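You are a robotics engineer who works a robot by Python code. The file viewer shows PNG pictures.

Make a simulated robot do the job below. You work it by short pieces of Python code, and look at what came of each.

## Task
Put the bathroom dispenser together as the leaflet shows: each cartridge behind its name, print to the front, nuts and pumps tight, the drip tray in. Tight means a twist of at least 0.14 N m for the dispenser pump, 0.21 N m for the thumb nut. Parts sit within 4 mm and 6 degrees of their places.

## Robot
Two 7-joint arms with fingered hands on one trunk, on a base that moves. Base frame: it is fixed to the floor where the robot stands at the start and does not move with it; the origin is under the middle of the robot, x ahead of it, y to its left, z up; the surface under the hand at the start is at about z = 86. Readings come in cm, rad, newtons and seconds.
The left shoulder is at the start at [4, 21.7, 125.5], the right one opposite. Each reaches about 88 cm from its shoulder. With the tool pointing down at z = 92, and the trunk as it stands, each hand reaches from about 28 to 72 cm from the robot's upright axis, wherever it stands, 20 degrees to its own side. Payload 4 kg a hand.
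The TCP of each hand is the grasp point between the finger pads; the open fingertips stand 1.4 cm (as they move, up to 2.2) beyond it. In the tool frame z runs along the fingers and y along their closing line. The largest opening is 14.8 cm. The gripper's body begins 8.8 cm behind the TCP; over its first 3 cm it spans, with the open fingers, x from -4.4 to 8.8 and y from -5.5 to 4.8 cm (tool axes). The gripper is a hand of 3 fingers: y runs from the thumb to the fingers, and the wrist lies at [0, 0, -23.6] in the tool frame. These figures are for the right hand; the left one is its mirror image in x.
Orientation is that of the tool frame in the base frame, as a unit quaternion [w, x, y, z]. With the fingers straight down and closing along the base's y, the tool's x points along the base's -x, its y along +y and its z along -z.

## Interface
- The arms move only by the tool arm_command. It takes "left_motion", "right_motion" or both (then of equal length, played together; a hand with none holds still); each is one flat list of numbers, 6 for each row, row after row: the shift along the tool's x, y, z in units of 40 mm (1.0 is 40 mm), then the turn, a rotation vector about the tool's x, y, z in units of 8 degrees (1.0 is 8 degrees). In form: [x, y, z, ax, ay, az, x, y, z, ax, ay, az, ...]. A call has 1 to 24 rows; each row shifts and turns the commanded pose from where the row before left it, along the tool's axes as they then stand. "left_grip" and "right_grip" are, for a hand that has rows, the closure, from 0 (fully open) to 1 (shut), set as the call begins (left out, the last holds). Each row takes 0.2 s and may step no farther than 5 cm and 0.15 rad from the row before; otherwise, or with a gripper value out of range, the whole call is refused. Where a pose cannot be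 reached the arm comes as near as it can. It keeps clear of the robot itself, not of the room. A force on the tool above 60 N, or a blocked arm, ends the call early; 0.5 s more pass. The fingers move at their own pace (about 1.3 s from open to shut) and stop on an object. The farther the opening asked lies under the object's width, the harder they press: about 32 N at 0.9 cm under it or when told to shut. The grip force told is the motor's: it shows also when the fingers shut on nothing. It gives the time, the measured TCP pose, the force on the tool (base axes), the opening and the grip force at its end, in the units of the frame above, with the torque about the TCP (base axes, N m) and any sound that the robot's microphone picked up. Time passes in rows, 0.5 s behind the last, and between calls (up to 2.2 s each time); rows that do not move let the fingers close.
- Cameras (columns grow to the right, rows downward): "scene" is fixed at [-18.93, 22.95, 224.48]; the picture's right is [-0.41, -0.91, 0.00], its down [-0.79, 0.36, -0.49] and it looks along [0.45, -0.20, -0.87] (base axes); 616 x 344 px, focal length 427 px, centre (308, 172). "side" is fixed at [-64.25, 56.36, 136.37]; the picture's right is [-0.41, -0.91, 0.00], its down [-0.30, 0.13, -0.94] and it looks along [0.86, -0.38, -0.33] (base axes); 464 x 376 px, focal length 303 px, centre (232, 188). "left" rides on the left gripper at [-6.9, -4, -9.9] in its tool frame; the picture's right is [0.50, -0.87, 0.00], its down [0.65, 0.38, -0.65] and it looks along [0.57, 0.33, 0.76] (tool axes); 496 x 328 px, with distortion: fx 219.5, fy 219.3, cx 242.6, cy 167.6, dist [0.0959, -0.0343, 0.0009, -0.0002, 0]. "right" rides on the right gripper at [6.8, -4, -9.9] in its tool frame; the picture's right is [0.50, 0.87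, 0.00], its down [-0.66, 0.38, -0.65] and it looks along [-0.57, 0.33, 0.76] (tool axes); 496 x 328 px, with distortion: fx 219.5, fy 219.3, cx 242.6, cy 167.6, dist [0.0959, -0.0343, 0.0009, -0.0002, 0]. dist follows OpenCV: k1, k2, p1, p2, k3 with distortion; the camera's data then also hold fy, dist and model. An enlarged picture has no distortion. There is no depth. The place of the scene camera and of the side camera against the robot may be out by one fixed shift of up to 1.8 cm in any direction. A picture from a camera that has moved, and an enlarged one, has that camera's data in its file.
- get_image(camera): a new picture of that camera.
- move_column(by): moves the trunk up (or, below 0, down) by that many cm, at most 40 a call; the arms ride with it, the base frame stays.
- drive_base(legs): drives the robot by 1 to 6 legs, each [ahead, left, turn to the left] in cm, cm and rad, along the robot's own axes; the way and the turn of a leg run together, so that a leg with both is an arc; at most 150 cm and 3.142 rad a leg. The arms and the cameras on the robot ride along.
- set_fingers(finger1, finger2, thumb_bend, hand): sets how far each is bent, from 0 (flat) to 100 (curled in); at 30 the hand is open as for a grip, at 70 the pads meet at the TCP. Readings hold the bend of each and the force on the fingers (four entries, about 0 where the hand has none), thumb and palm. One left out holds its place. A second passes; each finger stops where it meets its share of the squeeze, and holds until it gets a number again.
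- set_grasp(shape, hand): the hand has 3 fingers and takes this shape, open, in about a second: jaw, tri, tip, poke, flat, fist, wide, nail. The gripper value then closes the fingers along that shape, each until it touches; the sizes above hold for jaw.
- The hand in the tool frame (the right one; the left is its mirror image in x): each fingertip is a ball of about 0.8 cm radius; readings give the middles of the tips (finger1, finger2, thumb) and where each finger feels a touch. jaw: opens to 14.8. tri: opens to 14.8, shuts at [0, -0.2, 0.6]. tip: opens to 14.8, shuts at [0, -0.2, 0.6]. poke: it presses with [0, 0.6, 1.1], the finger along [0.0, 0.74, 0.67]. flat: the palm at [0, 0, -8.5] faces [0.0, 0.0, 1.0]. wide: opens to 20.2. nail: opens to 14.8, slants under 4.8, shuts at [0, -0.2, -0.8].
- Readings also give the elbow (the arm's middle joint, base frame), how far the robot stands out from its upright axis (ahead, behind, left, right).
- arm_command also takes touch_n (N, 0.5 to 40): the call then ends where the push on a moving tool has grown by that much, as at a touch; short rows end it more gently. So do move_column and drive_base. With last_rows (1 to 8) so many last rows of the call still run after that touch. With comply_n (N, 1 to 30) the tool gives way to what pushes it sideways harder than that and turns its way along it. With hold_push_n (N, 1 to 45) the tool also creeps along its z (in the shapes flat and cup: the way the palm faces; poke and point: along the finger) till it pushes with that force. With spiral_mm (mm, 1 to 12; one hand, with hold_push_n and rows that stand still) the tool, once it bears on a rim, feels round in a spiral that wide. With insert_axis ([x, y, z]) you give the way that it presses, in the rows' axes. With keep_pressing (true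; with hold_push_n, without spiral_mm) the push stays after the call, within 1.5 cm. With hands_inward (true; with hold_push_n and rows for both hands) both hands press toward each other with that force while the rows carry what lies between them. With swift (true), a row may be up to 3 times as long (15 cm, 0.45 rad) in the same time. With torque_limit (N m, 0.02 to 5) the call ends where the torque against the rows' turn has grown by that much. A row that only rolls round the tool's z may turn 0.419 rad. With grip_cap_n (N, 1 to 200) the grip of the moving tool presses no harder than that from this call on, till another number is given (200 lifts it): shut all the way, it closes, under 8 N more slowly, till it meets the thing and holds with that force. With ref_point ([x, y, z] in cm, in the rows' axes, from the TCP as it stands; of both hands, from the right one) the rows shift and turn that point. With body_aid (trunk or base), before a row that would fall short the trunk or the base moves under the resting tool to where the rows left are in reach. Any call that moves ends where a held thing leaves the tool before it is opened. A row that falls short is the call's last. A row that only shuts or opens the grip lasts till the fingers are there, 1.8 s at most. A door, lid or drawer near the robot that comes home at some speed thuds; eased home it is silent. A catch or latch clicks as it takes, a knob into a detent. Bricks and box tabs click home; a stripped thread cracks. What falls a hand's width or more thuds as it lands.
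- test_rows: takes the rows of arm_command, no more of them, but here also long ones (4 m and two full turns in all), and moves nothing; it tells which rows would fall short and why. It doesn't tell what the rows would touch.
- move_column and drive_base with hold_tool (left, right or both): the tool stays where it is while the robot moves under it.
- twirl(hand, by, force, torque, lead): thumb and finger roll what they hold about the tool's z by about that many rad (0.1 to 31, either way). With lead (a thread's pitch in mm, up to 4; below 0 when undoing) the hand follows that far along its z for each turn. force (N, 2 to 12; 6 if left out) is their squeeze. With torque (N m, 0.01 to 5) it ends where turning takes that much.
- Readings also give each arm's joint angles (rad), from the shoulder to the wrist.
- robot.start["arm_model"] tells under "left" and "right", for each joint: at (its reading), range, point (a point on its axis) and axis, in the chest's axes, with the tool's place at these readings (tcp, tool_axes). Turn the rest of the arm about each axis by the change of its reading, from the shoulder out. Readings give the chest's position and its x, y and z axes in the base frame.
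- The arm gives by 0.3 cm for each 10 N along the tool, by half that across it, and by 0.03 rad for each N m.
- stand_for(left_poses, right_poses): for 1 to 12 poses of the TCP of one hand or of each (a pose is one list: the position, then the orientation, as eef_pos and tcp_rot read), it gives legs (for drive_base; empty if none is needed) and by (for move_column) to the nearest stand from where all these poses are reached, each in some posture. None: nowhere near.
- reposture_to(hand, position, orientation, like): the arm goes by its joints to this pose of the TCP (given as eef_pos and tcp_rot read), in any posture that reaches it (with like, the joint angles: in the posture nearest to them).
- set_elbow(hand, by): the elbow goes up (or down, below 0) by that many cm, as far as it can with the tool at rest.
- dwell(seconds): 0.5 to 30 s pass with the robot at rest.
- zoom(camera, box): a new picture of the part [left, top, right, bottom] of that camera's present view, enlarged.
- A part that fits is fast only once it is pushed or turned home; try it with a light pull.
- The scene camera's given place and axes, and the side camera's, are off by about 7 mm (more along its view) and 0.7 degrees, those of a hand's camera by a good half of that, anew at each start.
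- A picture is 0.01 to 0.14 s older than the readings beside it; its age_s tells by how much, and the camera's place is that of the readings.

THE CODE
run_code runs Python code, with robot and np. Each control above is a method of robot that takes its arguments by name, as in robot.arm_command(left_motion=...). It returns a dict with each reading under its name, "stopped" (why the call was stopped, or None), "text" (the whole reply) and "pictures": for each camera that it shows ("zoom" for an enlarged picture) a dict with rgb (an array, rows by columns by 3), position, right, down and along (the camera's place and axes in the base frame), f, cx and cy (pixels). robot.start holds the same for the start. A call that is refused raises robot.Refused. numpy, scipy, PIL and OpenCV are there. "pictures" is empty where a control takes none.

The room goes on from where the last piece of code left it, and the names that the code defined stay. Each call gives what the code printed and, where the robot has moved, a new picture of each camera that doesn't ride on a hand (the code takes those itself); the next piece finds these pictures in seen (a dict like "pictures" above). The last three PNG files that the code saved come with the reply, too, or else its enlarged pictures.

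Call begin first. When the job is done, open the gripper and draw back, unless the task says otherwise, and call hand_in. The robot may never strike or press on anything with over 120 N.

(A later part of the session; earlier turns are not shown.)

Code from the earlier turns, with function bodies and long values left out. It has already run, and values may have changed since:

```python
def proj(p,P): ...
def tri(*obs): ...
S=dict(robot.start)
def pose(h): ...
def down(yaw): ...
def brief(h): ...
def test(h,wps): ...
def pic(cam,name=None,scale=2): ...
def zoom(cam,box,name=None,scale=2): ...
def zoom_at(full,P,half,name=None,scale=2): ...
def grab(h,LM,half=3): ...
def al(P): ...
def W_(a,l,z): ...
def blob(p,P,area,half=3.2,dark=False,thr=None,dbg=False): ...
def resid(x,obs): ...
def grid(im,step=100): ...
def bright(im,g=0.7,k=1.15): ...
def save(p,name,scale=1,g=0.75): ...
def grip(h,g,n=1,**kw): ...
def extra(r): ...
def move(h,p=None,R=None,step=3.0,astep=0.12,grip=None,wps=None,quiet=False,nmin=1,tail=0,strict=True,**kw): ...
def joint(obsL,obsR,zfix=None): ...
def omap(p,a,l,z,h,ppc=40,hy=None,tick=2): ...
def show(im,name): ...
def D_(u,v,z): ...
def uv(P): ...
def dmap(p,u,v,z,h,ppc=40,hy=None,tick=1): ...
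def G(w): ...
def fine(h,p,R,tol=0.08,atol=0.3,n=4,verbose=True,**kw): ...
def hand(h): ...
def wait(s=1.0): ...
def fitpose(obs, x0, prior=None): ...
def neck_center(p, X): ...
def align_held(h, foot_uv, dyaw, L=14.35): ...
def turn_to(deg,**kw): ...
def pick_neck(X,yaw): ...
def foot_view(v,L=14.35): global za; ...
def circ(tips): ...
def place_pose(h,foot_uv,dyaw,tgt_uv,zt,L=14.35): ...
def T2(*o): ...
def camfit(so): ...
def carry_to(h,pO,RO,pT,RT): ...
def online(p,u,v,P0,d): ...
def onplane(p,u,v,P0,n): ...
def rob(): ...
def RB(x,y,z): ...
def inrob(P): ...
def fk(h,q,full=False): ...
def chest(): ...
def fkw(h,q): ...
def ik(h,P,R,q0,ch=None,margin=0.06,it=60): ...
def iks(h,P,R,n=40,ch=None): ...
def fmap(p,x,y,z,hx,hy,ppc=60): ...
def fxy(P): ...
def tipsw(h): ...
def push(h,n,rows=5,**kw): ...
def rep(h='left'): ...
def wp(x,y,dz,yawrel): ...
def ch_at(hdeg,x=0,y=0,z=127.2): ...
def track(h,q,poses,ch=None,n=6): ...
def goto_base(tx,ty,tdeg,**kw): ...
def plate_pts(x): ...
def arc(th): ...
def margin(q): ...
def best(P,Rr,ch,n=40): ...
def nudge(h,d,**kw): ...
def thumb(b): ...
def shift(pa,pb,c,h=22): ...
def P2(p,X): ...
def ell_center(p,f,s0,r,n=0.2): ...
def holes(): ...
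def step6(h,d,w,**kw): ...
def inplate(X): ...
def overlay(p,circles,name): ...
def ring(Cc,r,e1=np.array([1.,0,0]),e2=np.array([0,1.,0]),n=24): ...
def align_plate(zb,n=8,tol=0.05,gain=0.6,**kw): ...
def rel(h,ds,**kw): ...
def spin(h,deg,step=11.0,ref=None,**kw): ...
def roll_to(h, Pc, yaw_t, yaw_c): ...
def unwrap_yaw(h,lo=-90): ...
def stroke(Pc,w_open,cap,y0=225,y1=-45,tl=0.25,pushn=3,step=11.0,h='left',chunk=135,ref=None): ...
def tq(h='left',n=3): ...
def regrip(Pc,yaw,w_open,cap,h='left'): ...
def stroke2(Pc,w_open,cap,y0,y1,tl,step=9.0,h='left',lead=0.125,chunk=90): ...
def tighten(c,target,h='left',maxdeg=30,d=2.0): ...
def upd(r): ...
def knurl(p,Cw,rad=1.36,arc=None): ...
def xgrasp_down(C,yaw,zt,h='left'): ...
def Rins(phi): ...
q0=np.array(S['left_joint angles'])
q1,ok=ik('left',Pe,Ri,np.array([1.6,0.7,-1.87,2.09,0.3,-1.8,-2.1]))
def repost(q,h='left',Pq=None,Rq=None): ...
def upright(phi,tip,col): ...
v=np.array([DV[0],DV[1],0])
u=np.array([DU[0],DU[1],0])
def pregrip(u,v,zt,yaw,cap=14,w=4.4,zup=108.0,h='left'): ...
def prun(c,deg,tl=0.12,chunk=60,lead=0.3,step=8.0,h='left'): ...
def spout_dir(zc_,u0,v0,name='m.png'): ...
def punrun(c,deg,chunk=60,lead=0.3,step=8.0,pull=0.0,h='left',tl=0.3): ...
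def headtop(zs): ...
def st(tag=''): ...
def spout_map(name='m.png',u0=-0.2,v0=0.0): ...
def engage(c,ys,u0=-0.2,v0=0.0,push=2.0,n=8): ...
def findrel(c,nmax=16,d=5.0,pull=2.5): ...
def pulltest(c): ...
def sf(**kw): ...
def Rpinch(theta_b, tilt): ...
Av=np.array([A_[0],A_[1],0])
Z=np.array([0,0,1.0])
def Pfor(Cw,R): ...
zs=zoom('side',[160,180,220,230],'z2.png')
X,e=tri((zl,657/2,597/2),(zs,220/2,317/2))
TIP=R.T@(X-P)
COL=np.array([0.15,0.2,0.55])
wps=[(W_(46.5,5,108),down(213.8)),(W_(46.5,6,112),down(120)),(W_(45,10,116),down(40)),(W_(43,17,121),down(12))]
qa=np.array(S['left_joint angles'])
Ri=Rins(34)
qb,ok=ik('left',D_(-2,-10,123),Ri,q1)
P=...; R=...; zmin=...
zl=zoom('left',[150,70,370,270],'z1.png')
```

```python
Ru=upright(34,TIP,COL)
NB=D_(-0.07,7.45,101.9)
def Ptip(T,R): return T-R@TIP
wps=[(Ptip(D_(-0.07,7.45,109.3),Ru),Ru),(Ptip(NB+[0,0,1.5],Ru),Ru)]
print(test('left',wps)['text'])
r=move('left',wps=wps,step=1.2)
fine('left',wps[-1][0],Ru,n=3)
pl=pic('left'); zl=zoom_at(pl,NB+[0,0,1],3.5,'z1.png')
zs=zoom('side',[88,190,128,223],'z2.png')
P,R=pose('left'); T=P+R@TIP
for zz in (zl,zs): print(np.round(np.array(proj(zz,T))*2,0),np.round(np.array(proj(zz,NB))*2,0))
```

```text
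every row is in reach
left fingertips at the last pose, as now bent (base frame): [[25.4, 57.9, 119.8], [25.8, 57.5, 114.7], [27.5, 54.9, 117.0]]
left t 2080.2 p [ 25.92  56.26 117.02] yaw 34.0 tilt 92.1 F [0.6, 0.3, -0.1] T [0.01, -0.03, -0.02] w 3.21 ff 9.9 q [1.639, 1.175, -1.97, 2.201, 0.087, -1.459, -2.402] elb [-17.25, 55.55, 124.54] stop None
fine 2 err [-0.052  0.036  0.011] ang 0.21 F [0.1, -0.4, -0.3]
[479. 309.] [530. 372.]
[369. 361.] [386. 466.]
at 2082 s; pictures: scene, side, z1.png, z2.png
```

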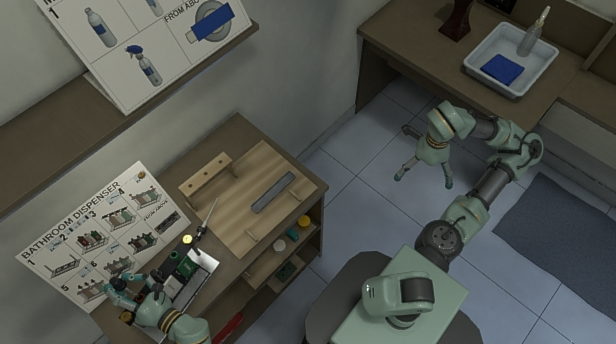

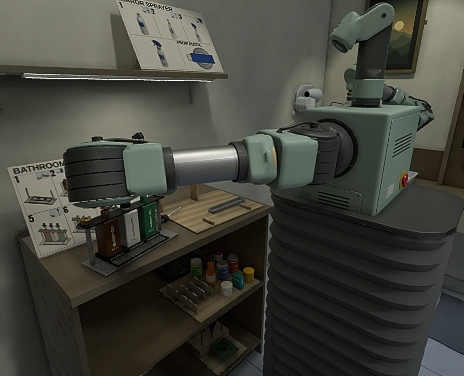

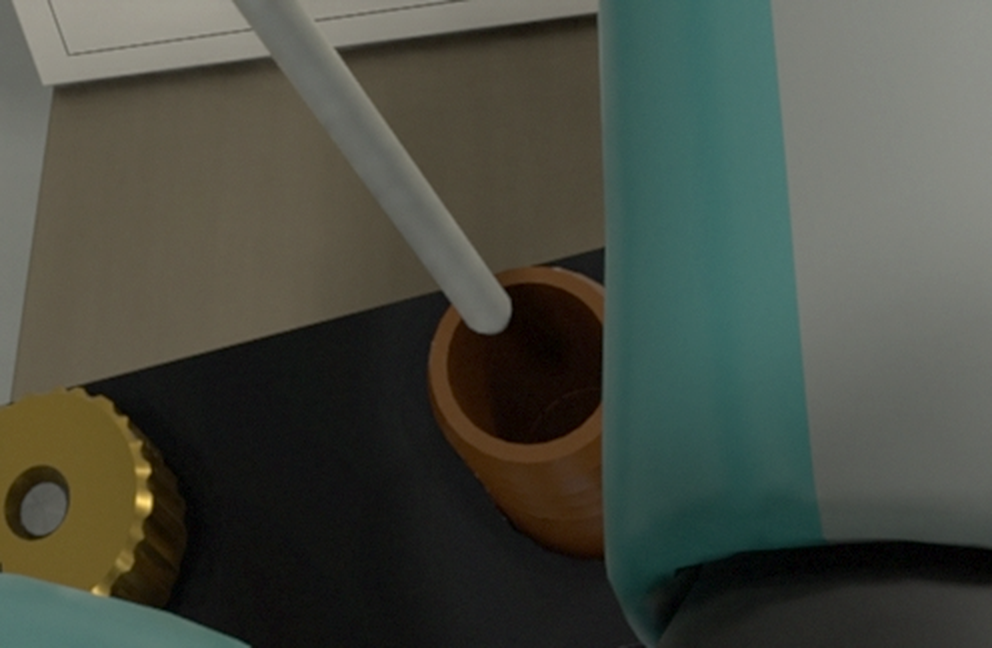

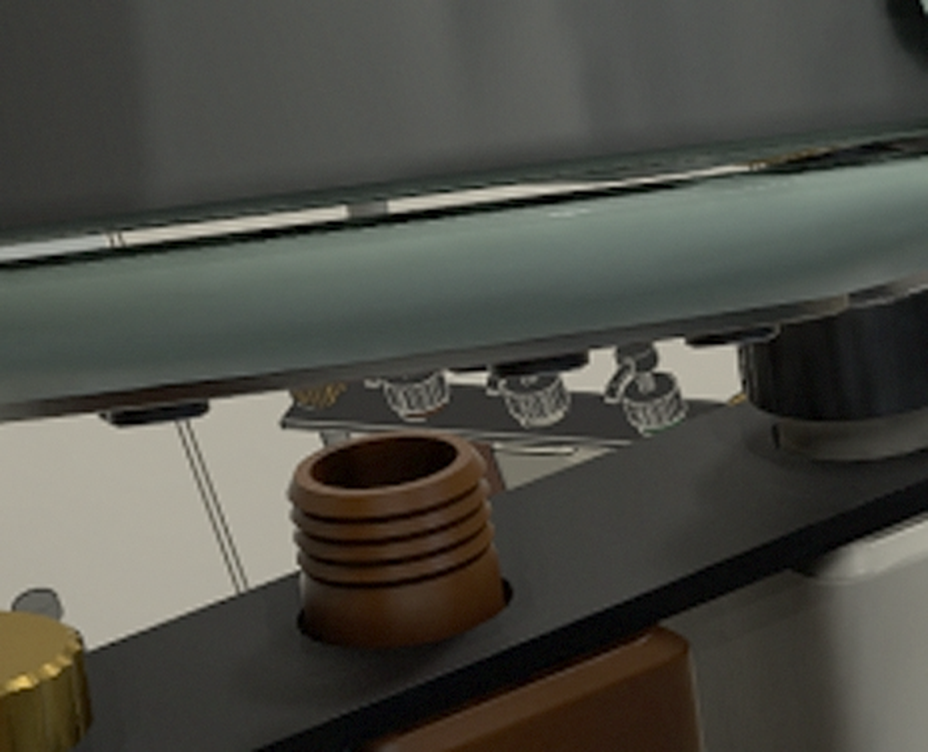

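```python
r=rel('left',[u*0.08-Z*0.2]+[-Z*0.3]*9,touch_n=1.6)
pl=pic('left'); zl=zoom_at(pl,NB+[0,0,1],3.5,'z1.png')
brief('left'); print(S['left_finger forces'])
P,R=pose('left'); print(uv(P+R@TIP),uv(P+R@COL))
```

```text
rel None None
left t 2084.4 p [ 26.14  56.05 114.07] yaw 33.6 tilt 92.0 F [0.5, -0.2, 0.4] T [-0.04, -0.01, 0.01] w 3.21 ff 9.8 q [1.562, 1.155, -1.977, 2.171, 0.014, -1.471, -2.339] elb [-16.41, 55.57, 123.32] stop None
[4.6, 5.1, 0.1, 0.0, 10.2, 0.1]
[  0.006   7.371 100.661] [  0.005   7.376 113.938]
at 2084 s; pictures: scene, side, z1.png
```

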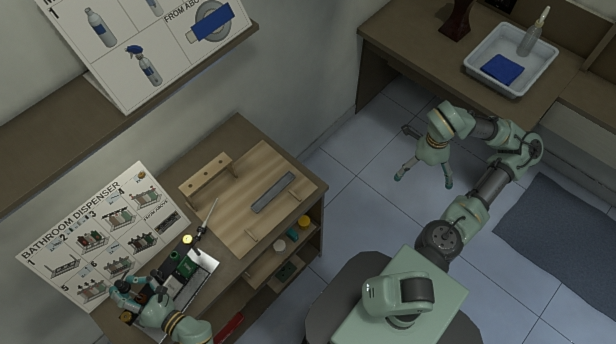

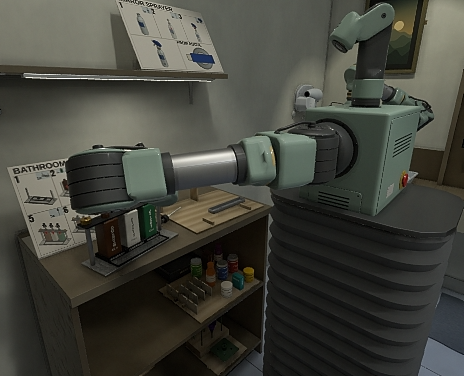

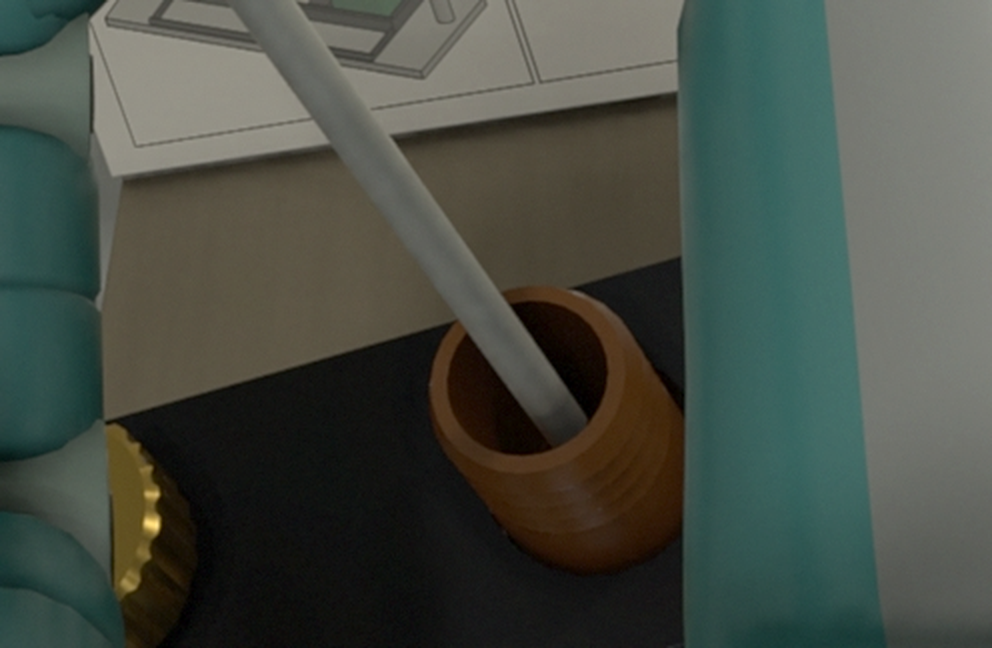

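```python
Pt=D_(-0.05,7.4,106.5)-Ru@COL
r=move('left',Pt,Ru,step=0.4,touch_n=1.8,strict=False)
P,R=pose('left'); print(uv(P+R@COL),S['left_finger forces'])
pl=pic('left','l.png')
```

```text
left t 2088.7 p [ 25.98  56.03 106.55] yaw 34.9 tilt 91.8 F [-0.2, -0.8, -0.3] T [-0.01, 0.04, 0.02] w 3.21 ff 9.9 q [1.403, 1.08, -2.028, 2.066, -0.106, -1.571, -2.162] elb [-14.44, 55.22, 119.7] stop None
[ -0.143   7.463 106.416] [4.4, 5.2, 0.0, 0.0, 10.2, 0.0]
at 2089 s; pictures: scene, side, l.png
```

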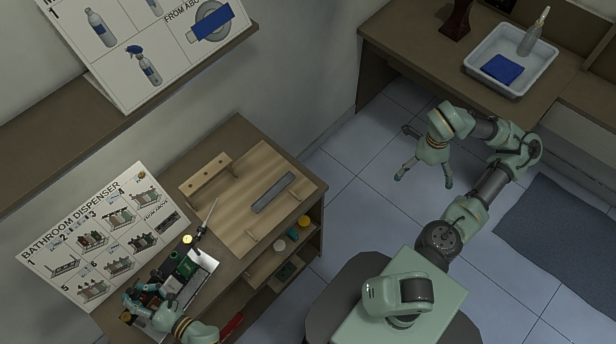

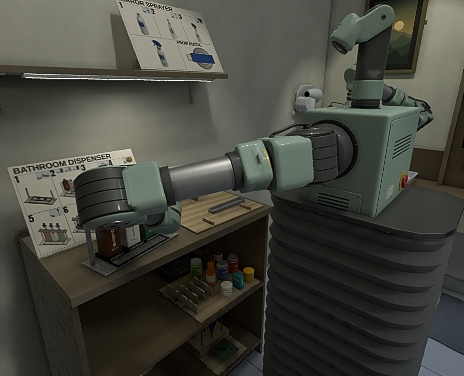

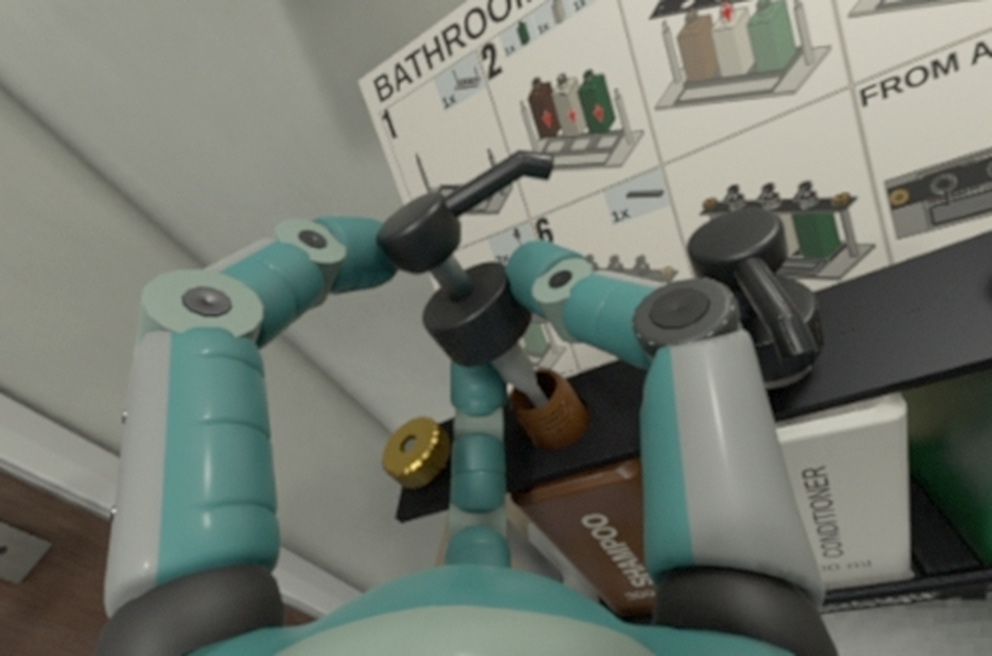

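```python
for b in (62,59,55): thumb(b)
sf(finger1=53,finger2=59)
z=zoom('left',[150,70,370,270],'z1.png')
r=rel('left',[v*0.2]*3+[[0,0,0]]); thumb(49)
sf(finger1=50,finger2=56.5)
r=rel('left',[v*0.2]*3+[[0,0,0]]); brief('left'); print(S['left_finger forces'])
pl=pic('left','l.png')
```

```text
62 bend [56.0, 61.0, 62.0] ff [0.0, 0.4, 0.0, 0.0, 0.2, 0.1] tips [[-2.87, 1.73, 0.55], [2.14, 1.37, 0.64], [-0.03, -2.37, 0.5]] touch [None, [1.56, 1.0, 0.5], None] F [0.3, -0.4, 0.2] z 106.7
59 bend [56.0, 61.0, 60.0] ff [0.1, 0.2, 0.0, 0.1, 0.1, 0.1] tips [[-2.87, 1.73, 0.55], [2.1, 1.23, 0.56], [-0.04, -2.83, 0.59]] touch None F [0.8, -0.1, 0.2] z 106.7
55 bend [56.0, 61.0, 55.0] ff [0.1, 0.2, 0.1, 0.0, 0.0, 0.1] tips [[-2.87, 1.73, 0.55], [2.1, 1.23, 0.56], [0.05, -3.61, 0.62]] touch None F [1.1, 0.0, 0.4] z 106.7
{'finger1': 53, 'finger2': 59} [53.0, 59.0, 55.0] [[-3.42, 2.05, 0.62], [2.53, 1.42, 0.62], [0.05, -3.61, 0.62]] [0.0, 0.1, 0.0] F [0.0, -0.3, -0.1] []
rel None None
49 bend [53.0, 59.0, 49.0] ff [0.0, 0.2, 0.0, 0.0, 0.0, 0.1] tips [[-3.42, 2.05, 0.62], [2.53, 1.42, 0.62], [-0.02, -4.69, 0.59]] touch None F [0.4, 0.1, 0.2] z 106.48
{'finger1': 50, 'finger2': 56.5} [50.0, 56.0, 49.0] [[-3.82, 2.19, 0.58], [3.06, 1.68, 0.6], [-0.02, -4.69, 0.59]] [0.0, 0.1, 0.1] F [0.2, -0.5, 0.3] []
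rel None None
left t 2096.3 p [ 25.37  56.98 106.58] yaw 34.6 tilt 91.9 F [-0.4, 0.8, 0.5] T [-0.01, -0.01, 0.03] w 6.44 ff 0.1 q [1.408, 1.107, -2.037, 2.058, -0.134, -1.534, -2.161] elb [-15.63, 55.16, 119.98] stop None
[0.0, 0.0, 0.1, 0.0, 0.1, 0.1]
at 2096 s; pictures: scene, side, z1.png, l.png
```

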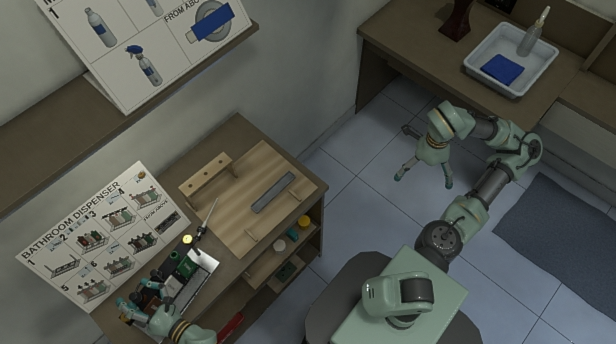

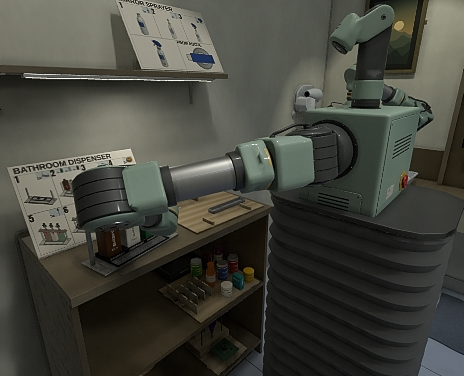

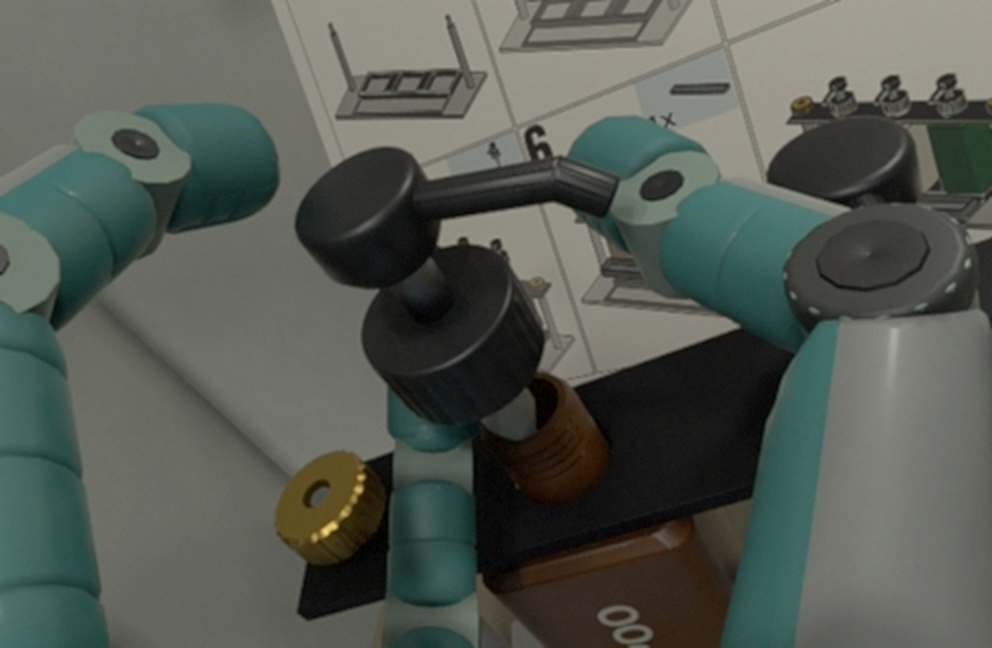

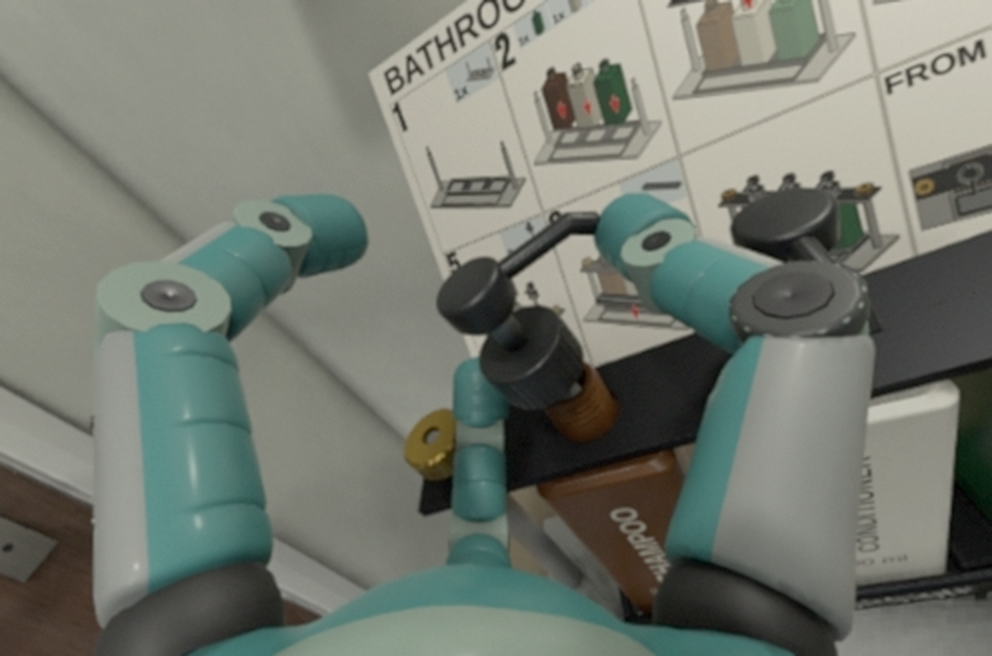

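```python
thumb(45)
r=rel('left',[v*0.2]*4+[[0,0,0]]); brief('left'); print(S['left_finger forces'])
z=zoom('left',[170,80,390,280],'z1.png')
```

```text
45 bend [50.0, 56.0, 45.0] ff [0.1, 0.1, 0.0, 0.0, 0.0, 0.0] tips [[-3.82, 2.19, 0.58], [3.06, 1.68, 0.6], [-0.03, -5.37, 0.65]] touch None F [-0.8, -0.7, -0.2] z 106.59
rel None None
left t 2098.6 p [ 24.87  57.7  106.68] yaw 34.8 tilt 91.9 F [0.2, -0.7, 0.5] T [-0.01, -0.02, 0.03] w 7.08 ff 0.1 q [1.415, 1.127, -2.042, 2.053, -0.155, -1.504, -2.161] elb [-16.14, 55.25, 120.23] stop None
[0.0, 0.0, 0.0, 0.1, 0.3, 0.0]
at 2099 s; pictures: scene, side, z1.png
```

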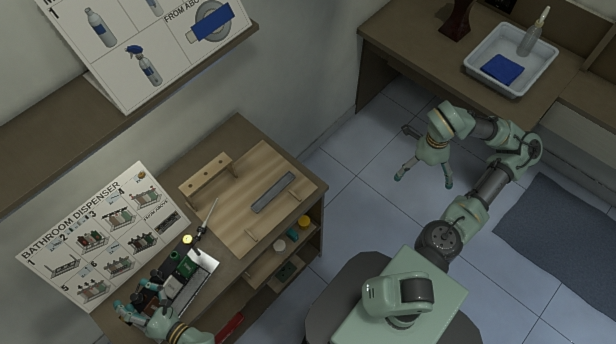

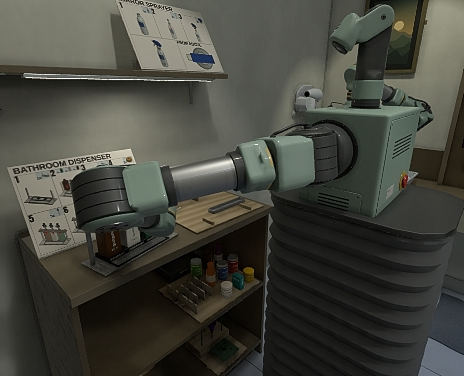

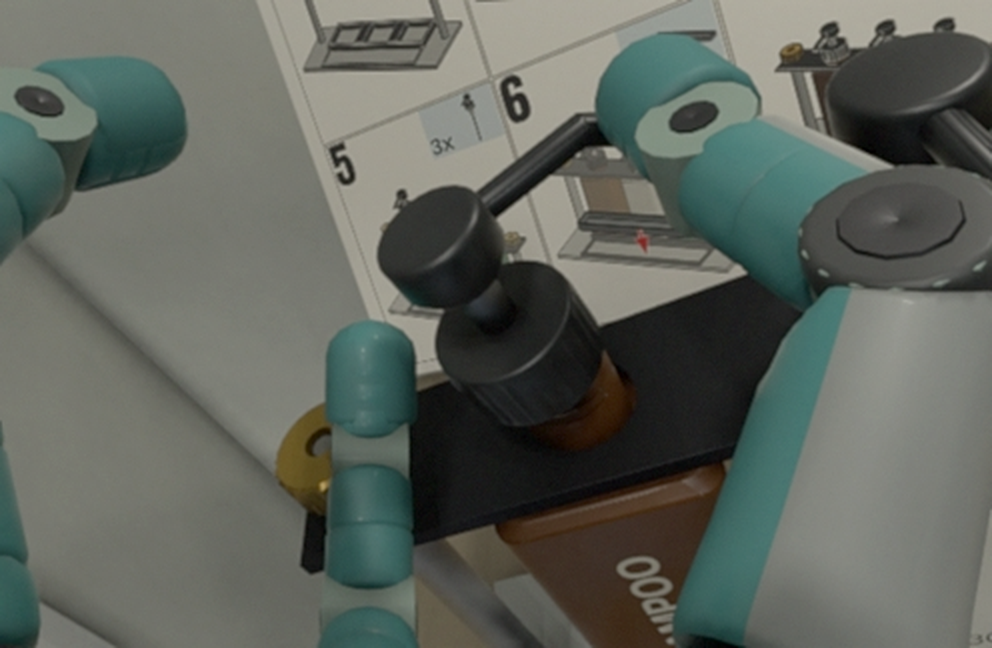

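```python
r=rel('left',[Z*0.4]*4,touch_n=3)
r=rel('left',[-u*0.8+Z*0.15]*8,touch_n=3)
pl=pic('left','l.png')
R=pose('left')[1]
r=move('left',wps=[(D_(-7,8,118),R),(D_(-4,-10,123),R)],step=2.0)
qn=np.array(S['left_joint angles'])
for s in np.linspace(0,1,6):
    P,R_,pts=fkw('left',qn+(q0-qn)*s); print(np.round(al(P),1))
    assert P[2]>116
r=repost(qn+(q0-qn)*0.35)
r=repost(q0)
r=goto_base(0,0,25.4,hold_tool='left'); brief('left')
zs=zoom('side',[75,175,140,228],'z1.png')
```

```text
rel None None
rel None None
left t 2106.7 p [ 32.82  39.88 122.92] yaw 34.8 tilt 92.0 F [-0.5, -0.6, 0.0] T [-0.03, 0.02, 0.01] w 7.11 ff 0.1 q [1.56, 0.693, -1.662, 2.304, 0.698, -2.225, -2.281] elb [-0.07, 51.05, 124.36] stop None
[ 45.   24.4 123.3]
[ 50.5  11.8 128.3]
[ 48.7  -0.6 131.3]
[ 45.3  -4.6 125.4]
[ 45.2   4.  118.7]
[ 43.4  16.9 121.2]
[] None
left t 2110.2 p [ 45.44  20.57 131.36] yaw 6.3 tilt 100.2 F [0.2, -0.7, 0.2] T [0.01, 0.01, 0.02] w 7.11 ff 0.0 q [1.749, 0.553, -1.719, 1.918, -0.129, -0.752, -2.086] elb [3.5, 47.8, 129.73] stop None
   ff [0.0, 0.0, 0.0, 0.0, 0.1, 0.0]
[] None
left t 2114.6 p [ 34.02  31.98 120.72] yaw 12.6 tilt 0.5 F [0.4, -0.5, 0.9] T [0.02, 0.03, 0.01] w 7.11 ff 0.1 q [2.079, 0.293, -1.874, 1.175, -1.74, 1.998, -1.63] elb [6.54, 39.72, 141.27] stop None
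   ff [0.0, 0.0, 0.0, 0.1, 0.0, 0.0]
[] None [-0.06, -0.64, 0.44]
left t 2118.0 p [ 33.98  31.94 120.75] yaw 12.5 tilt 0.5 F [-0.4, -0.9, -0.2] T [-0.01, 0.0, -0.01] w 7.11 ff 0.0 q [2.142, 0.583, -1.738, 1.792, -1.742, 1.986, -1.267] elb [11.49, 48.43, 141.75] stop None
at 2118 s; pictures: scene, side, l.png, z1.png
```

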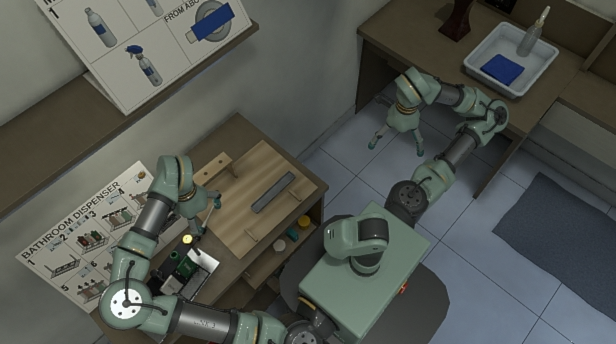

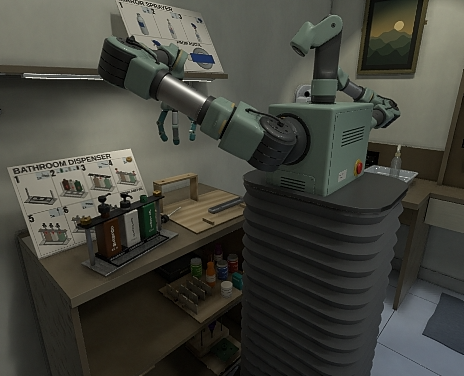

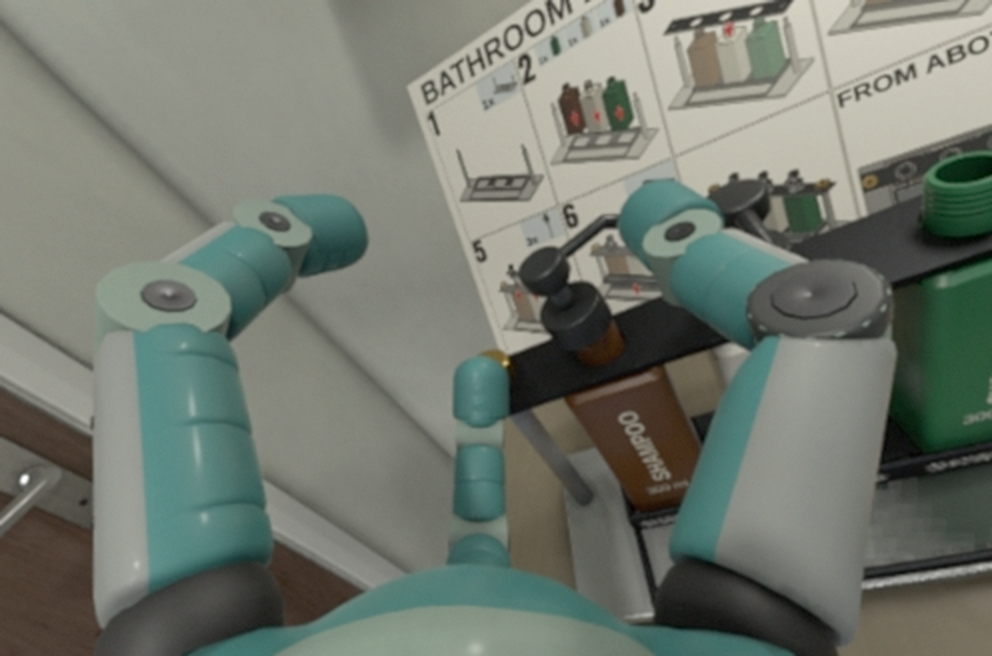

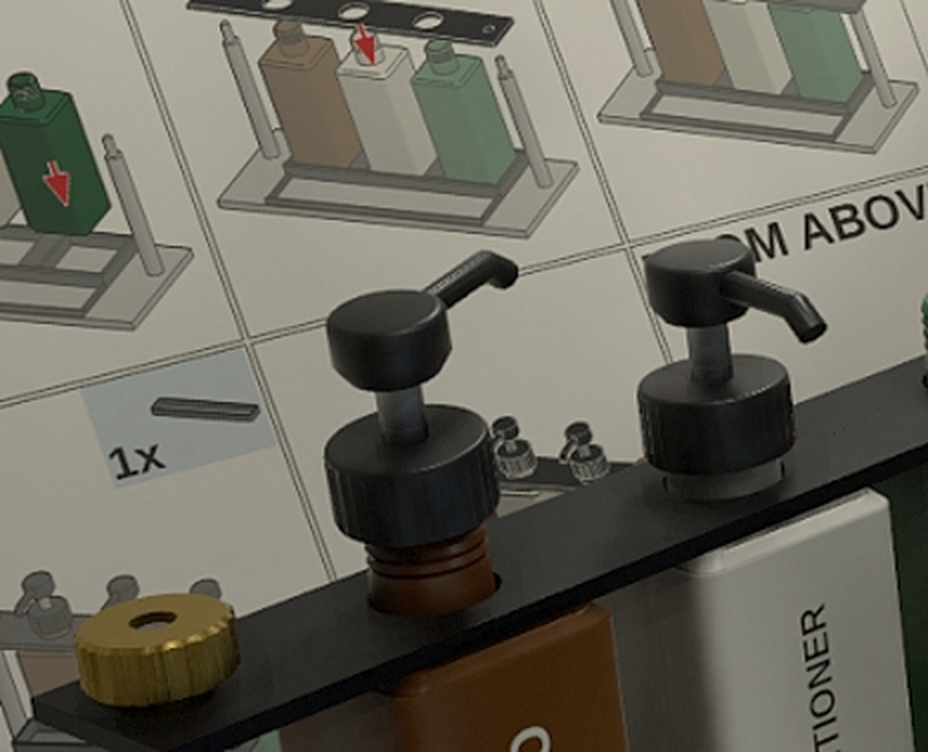

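```python
r=robot.set_grasp(shape='tip',hand='left'); upd(r)
grip('left',G(4.6),2,grip_cap_n=30)
wps=[(D_(-1,-6,118),down(70)),(D_(-0.1,7.45,115),down(150)),(D_(-0.1,7.45,111),down(238))]
print(test('left',wps)['text'])
r=move('left',wps=wps,step=2.0,astep=0.14)
r=move('left',D_(-0.1,7.45,107.6),down(238),step=0.8,touch_n=2.5,strict=False)
zl=zoom('left',[150,70,370,270],'z1.png')
show(np.hstack([dmap(zl,0,7,106.2,4,ppc=60),dmap(zl,0,7,103.35,4,ppc=60)]),'m.png')
```

```text
every row is in reach
left fingertips at the last pose, as now bent (base frame): [[26.3, 53.5, 110.4], [29.1, 57.9, 110.3], [23.8, 58.1, 110.3]]
left t 2129.2 p [ 26.4   56.37 110.74] yaw -122.1 tilt 0.1 F [0.3, -0.2, 0.0] T [0.0, 0.0, -0.01] w 4.66 ff 0.0 q [1.803, 1.075, -1.587, 1.635, -2.211, 2.18, 1.95] elb [-1.49, 56.72, 129.3] stop None
left t 2130.9 p [ 26.3   56.64 107.78] yaw -122.1 tilt 0.1 F [-0.8, -0.2, 0.5] T [0.02, 0.0, 0.02] w 4.66 ff 0.0 q [1.721, 1.091, -1.566, 1.658, -2.208, 2.103, 1.995] elb [-1.25, 57.03, 127.5] stop None
at 2131 s; pictures: scene, side, z1.png, m.png
```

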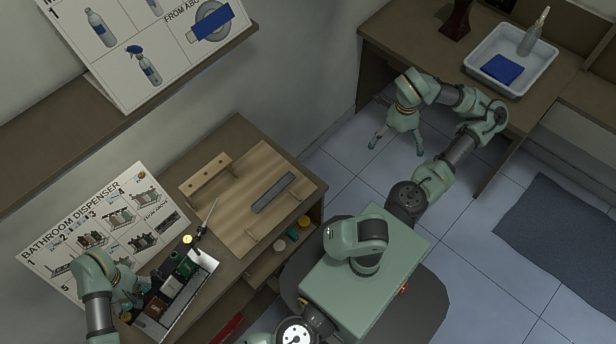

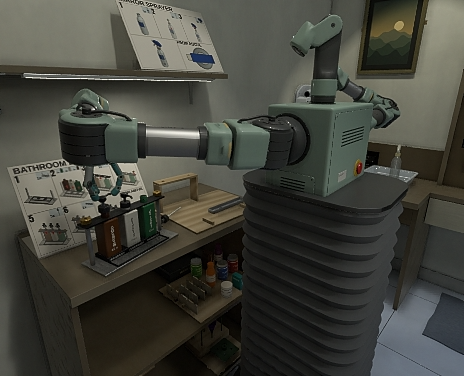

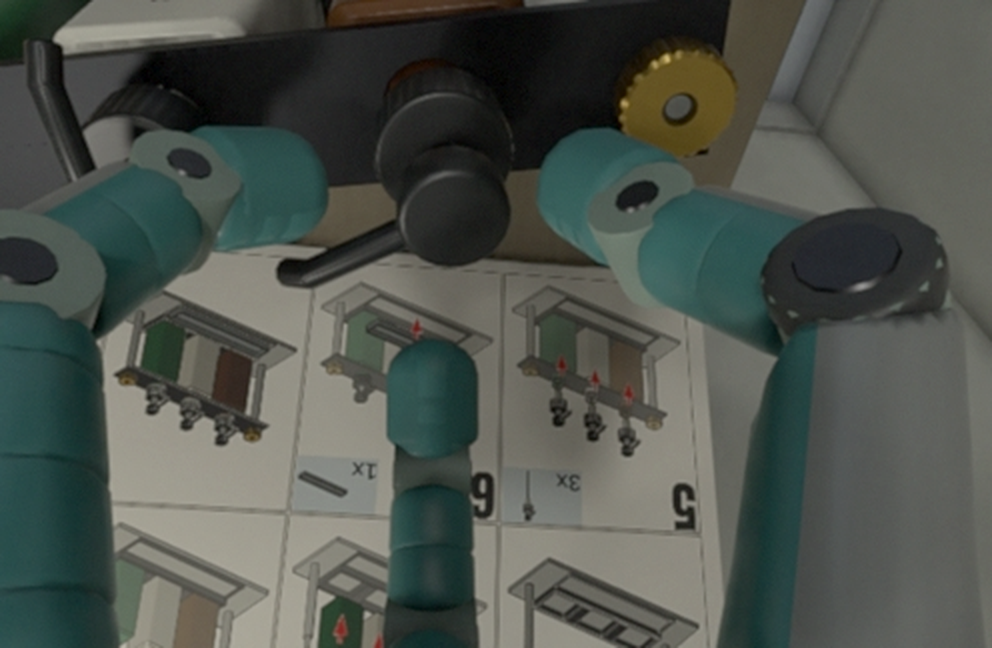

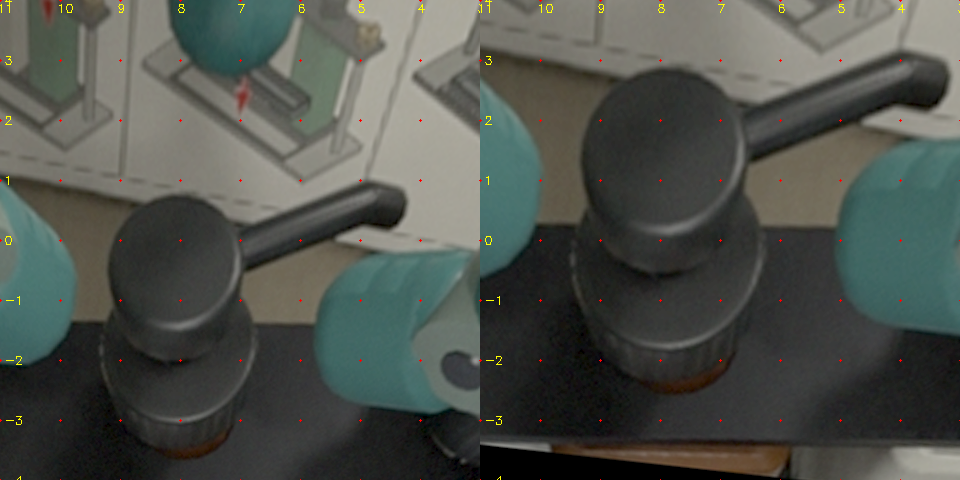

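```python
c=pregrip(-0.15,7.68,103.1,240,w=4.2,zup=107.6)
zs=zoom('side',[75,175,140,228],'z1.png')
r=rel('left',[Z*0.1]*4,touch_n=3); wait(0.5); st('lift')
zs=zoom('side',[75,175,140,228],'z2.png'); zl=zoom('left',[150,70,370,270],'z3.png')
```

```text
gripped [ -0.19   7.51 103.05] yaw -120.3 F [0.3, -0.14, 0.45] T [0.02, -0.01, 0.01] ff [9.8, 8.7, 0.1, 0.1, 9.3, 0.1] c [-0.07  0.08  0.56] 2.1 centre [ -0.21   7.4  102.45]
rel None None
lift yaw -120.3 [ -0.13   7.71 103.47] [-0.11, 0.22, -0.08] [-0.02, -0.04, -0.01] [12.8, 11.1, 12.0]
at 2141 s; pictures: scene, side, z1.png, z2.png, z3.png
```

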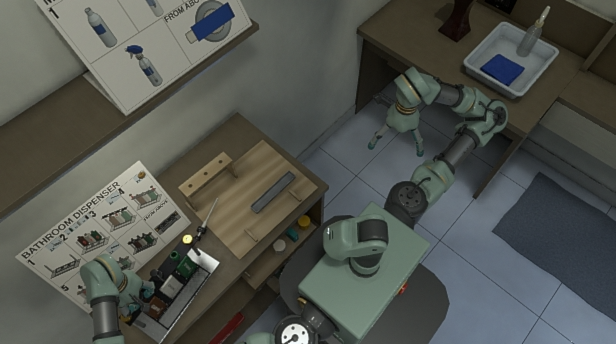

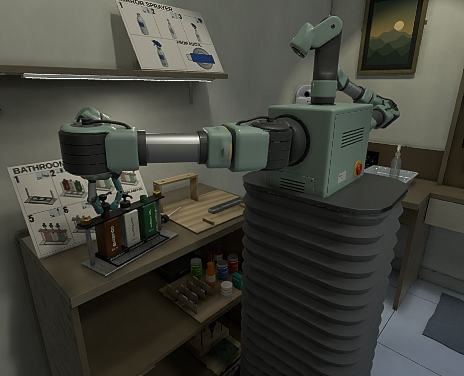

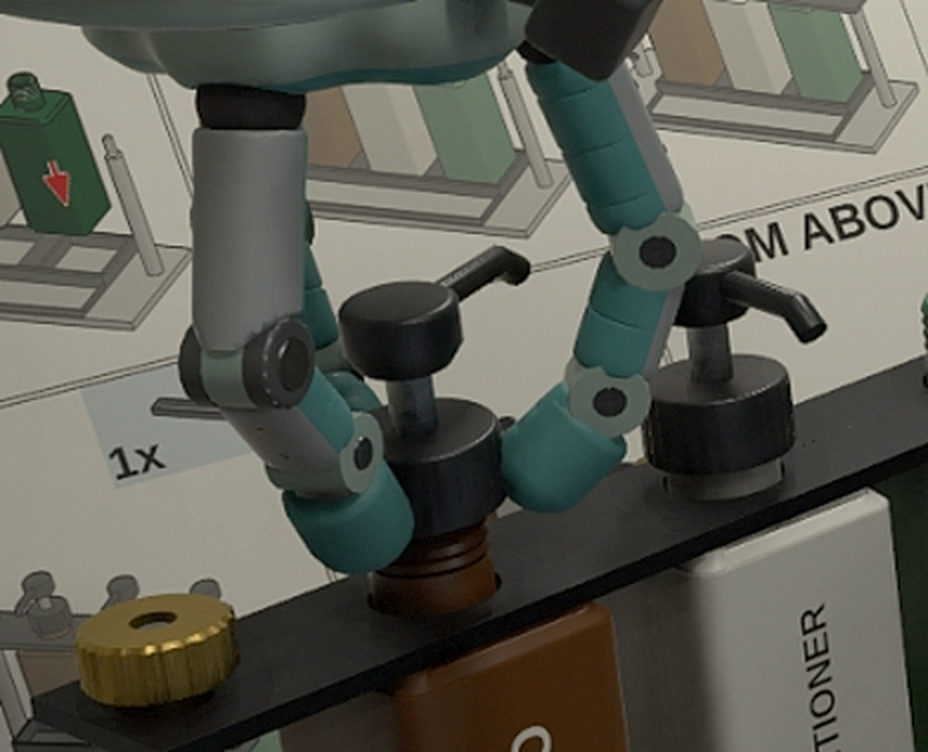

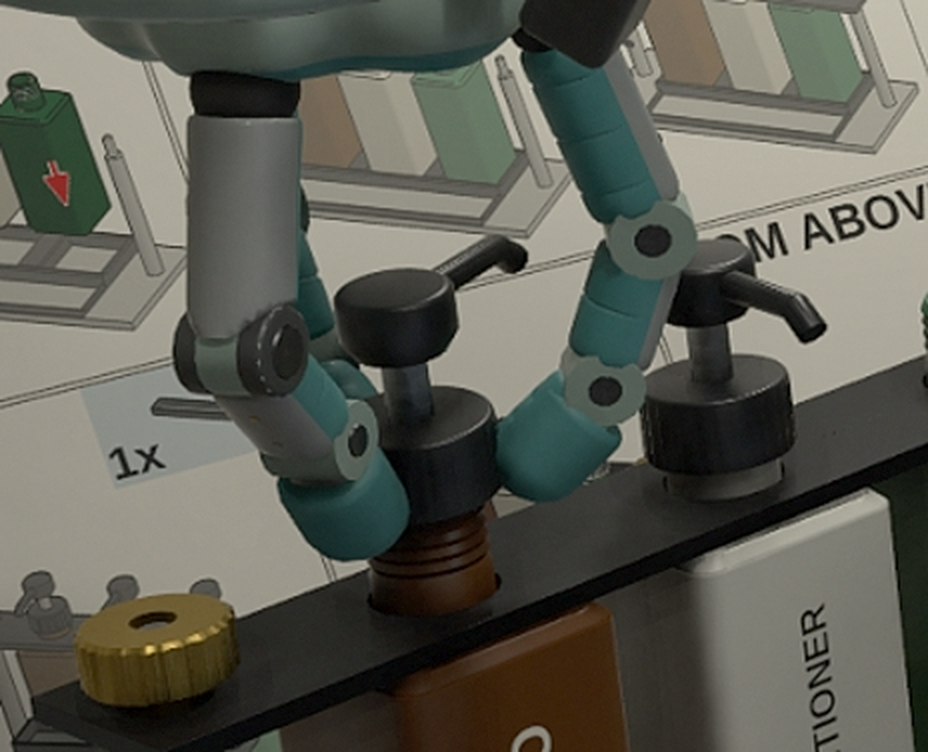

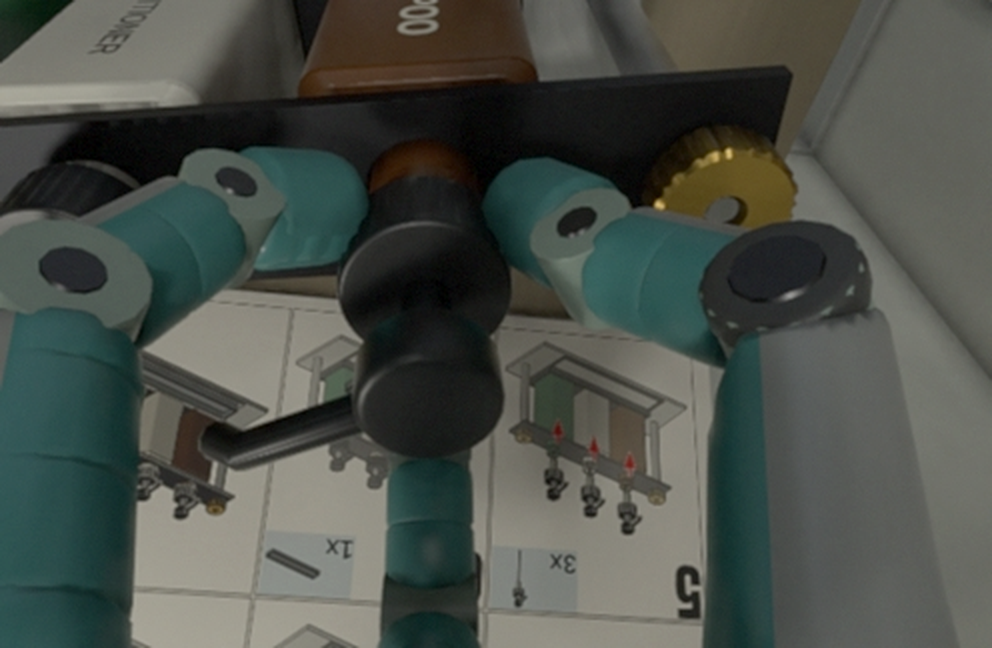

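```python
r=rel('left',[-v*0.15,[0,0,0]])
r=spin('left',112,step=7,ref=[c[0],c[1],0],torque_limit=0.12)
zl,im=spout_map(u0=-0.07,v0=7.45)
zs=zoom('side',[75,175,140,228],'z2.png')
```

```text
rel None None
spin 112 -> yaw 127.9 uvz [ -0.13   7.29 103.41] F [1.1, 0.8, -0.6] T [0.02, 0.03, -0.02] ff [13.2, 12.1, 0.1, 0.0, 12.0, 0.0] w 2.77 q7 0.213 None None []
at 2145 s; pictures: scene, side, m.png, z2.png
```

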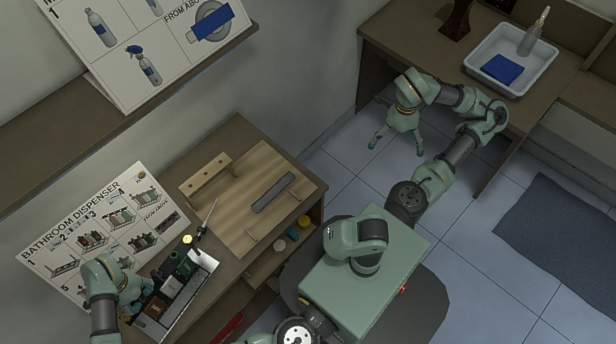

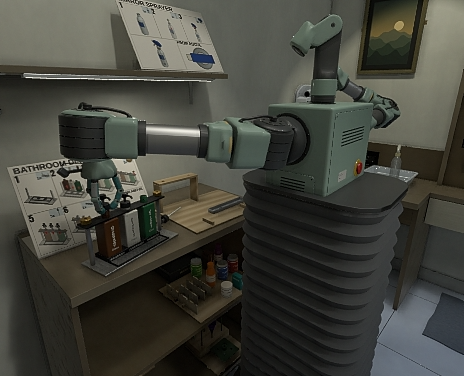

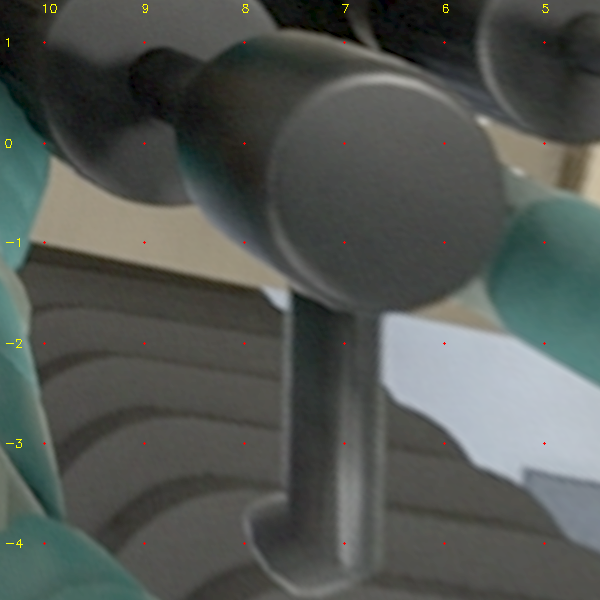

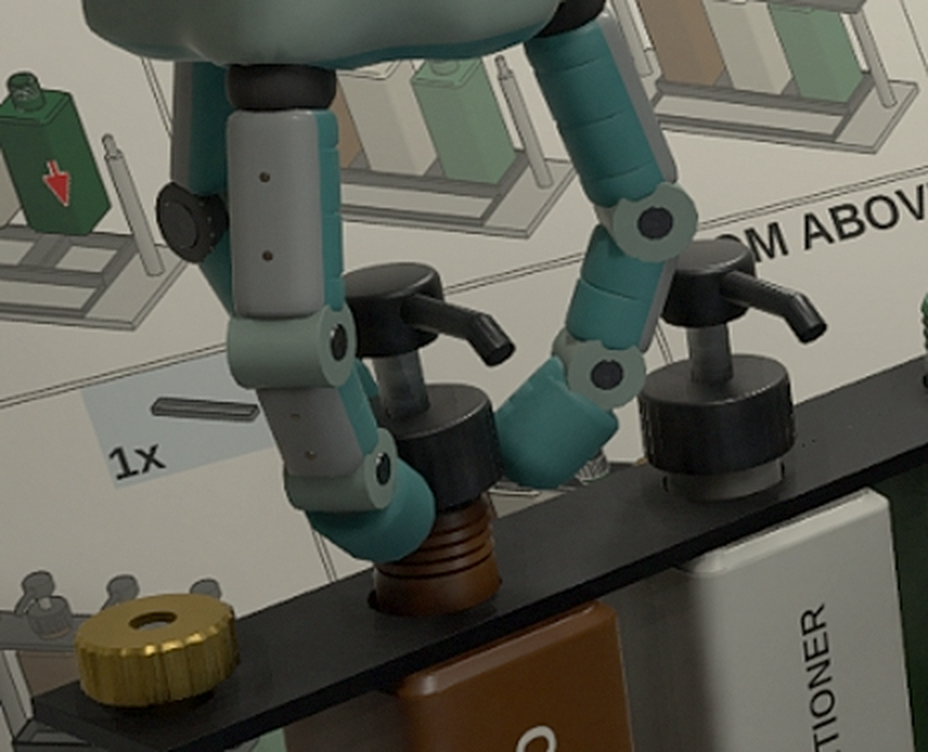

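```python
spin('left',6.0,step=3,ref=[c[0],c[1],0])
P,R=pose('left'); Cw=P+R@np.array([c[0],c[1],0.6]); d=D_(-0.07,7.42,Cw[2])-Cw
r=rel('left',[d]+[[0,0,-0.08]]*16,touch_n=2.5); wait(0.5); st('down')
zs=zoom('side',[75,175,140,228],'z2.png'); zl=zoom('left',[150,70,370,270],'z3.png')
```

```text
spin 6.0 -> yaw 121.9 uvz [ -0.13   7.25 103.36] F [-0.1, 0.3, -0.4] T [-0.01, -0.02, -0.02] ff [13.2, 11.9, 0.0, 0.0, 12.3, 0.0] w 2.77 q7 0.112 None None []
rel stopped in row 10 (left hand): the force on the tool changed by as much as was asked; the commanded pose now lies on the row's line, as far along as the tool got None
down yaw 121.9 [  0.1    7.3  103.06] [0.2, 0.85, 1.6] [-0.01, 0.01, 0.01] [13.7, 11.2, 12.8]
at 2149 s; pictures: scene, side, z2.png, z3.png
```

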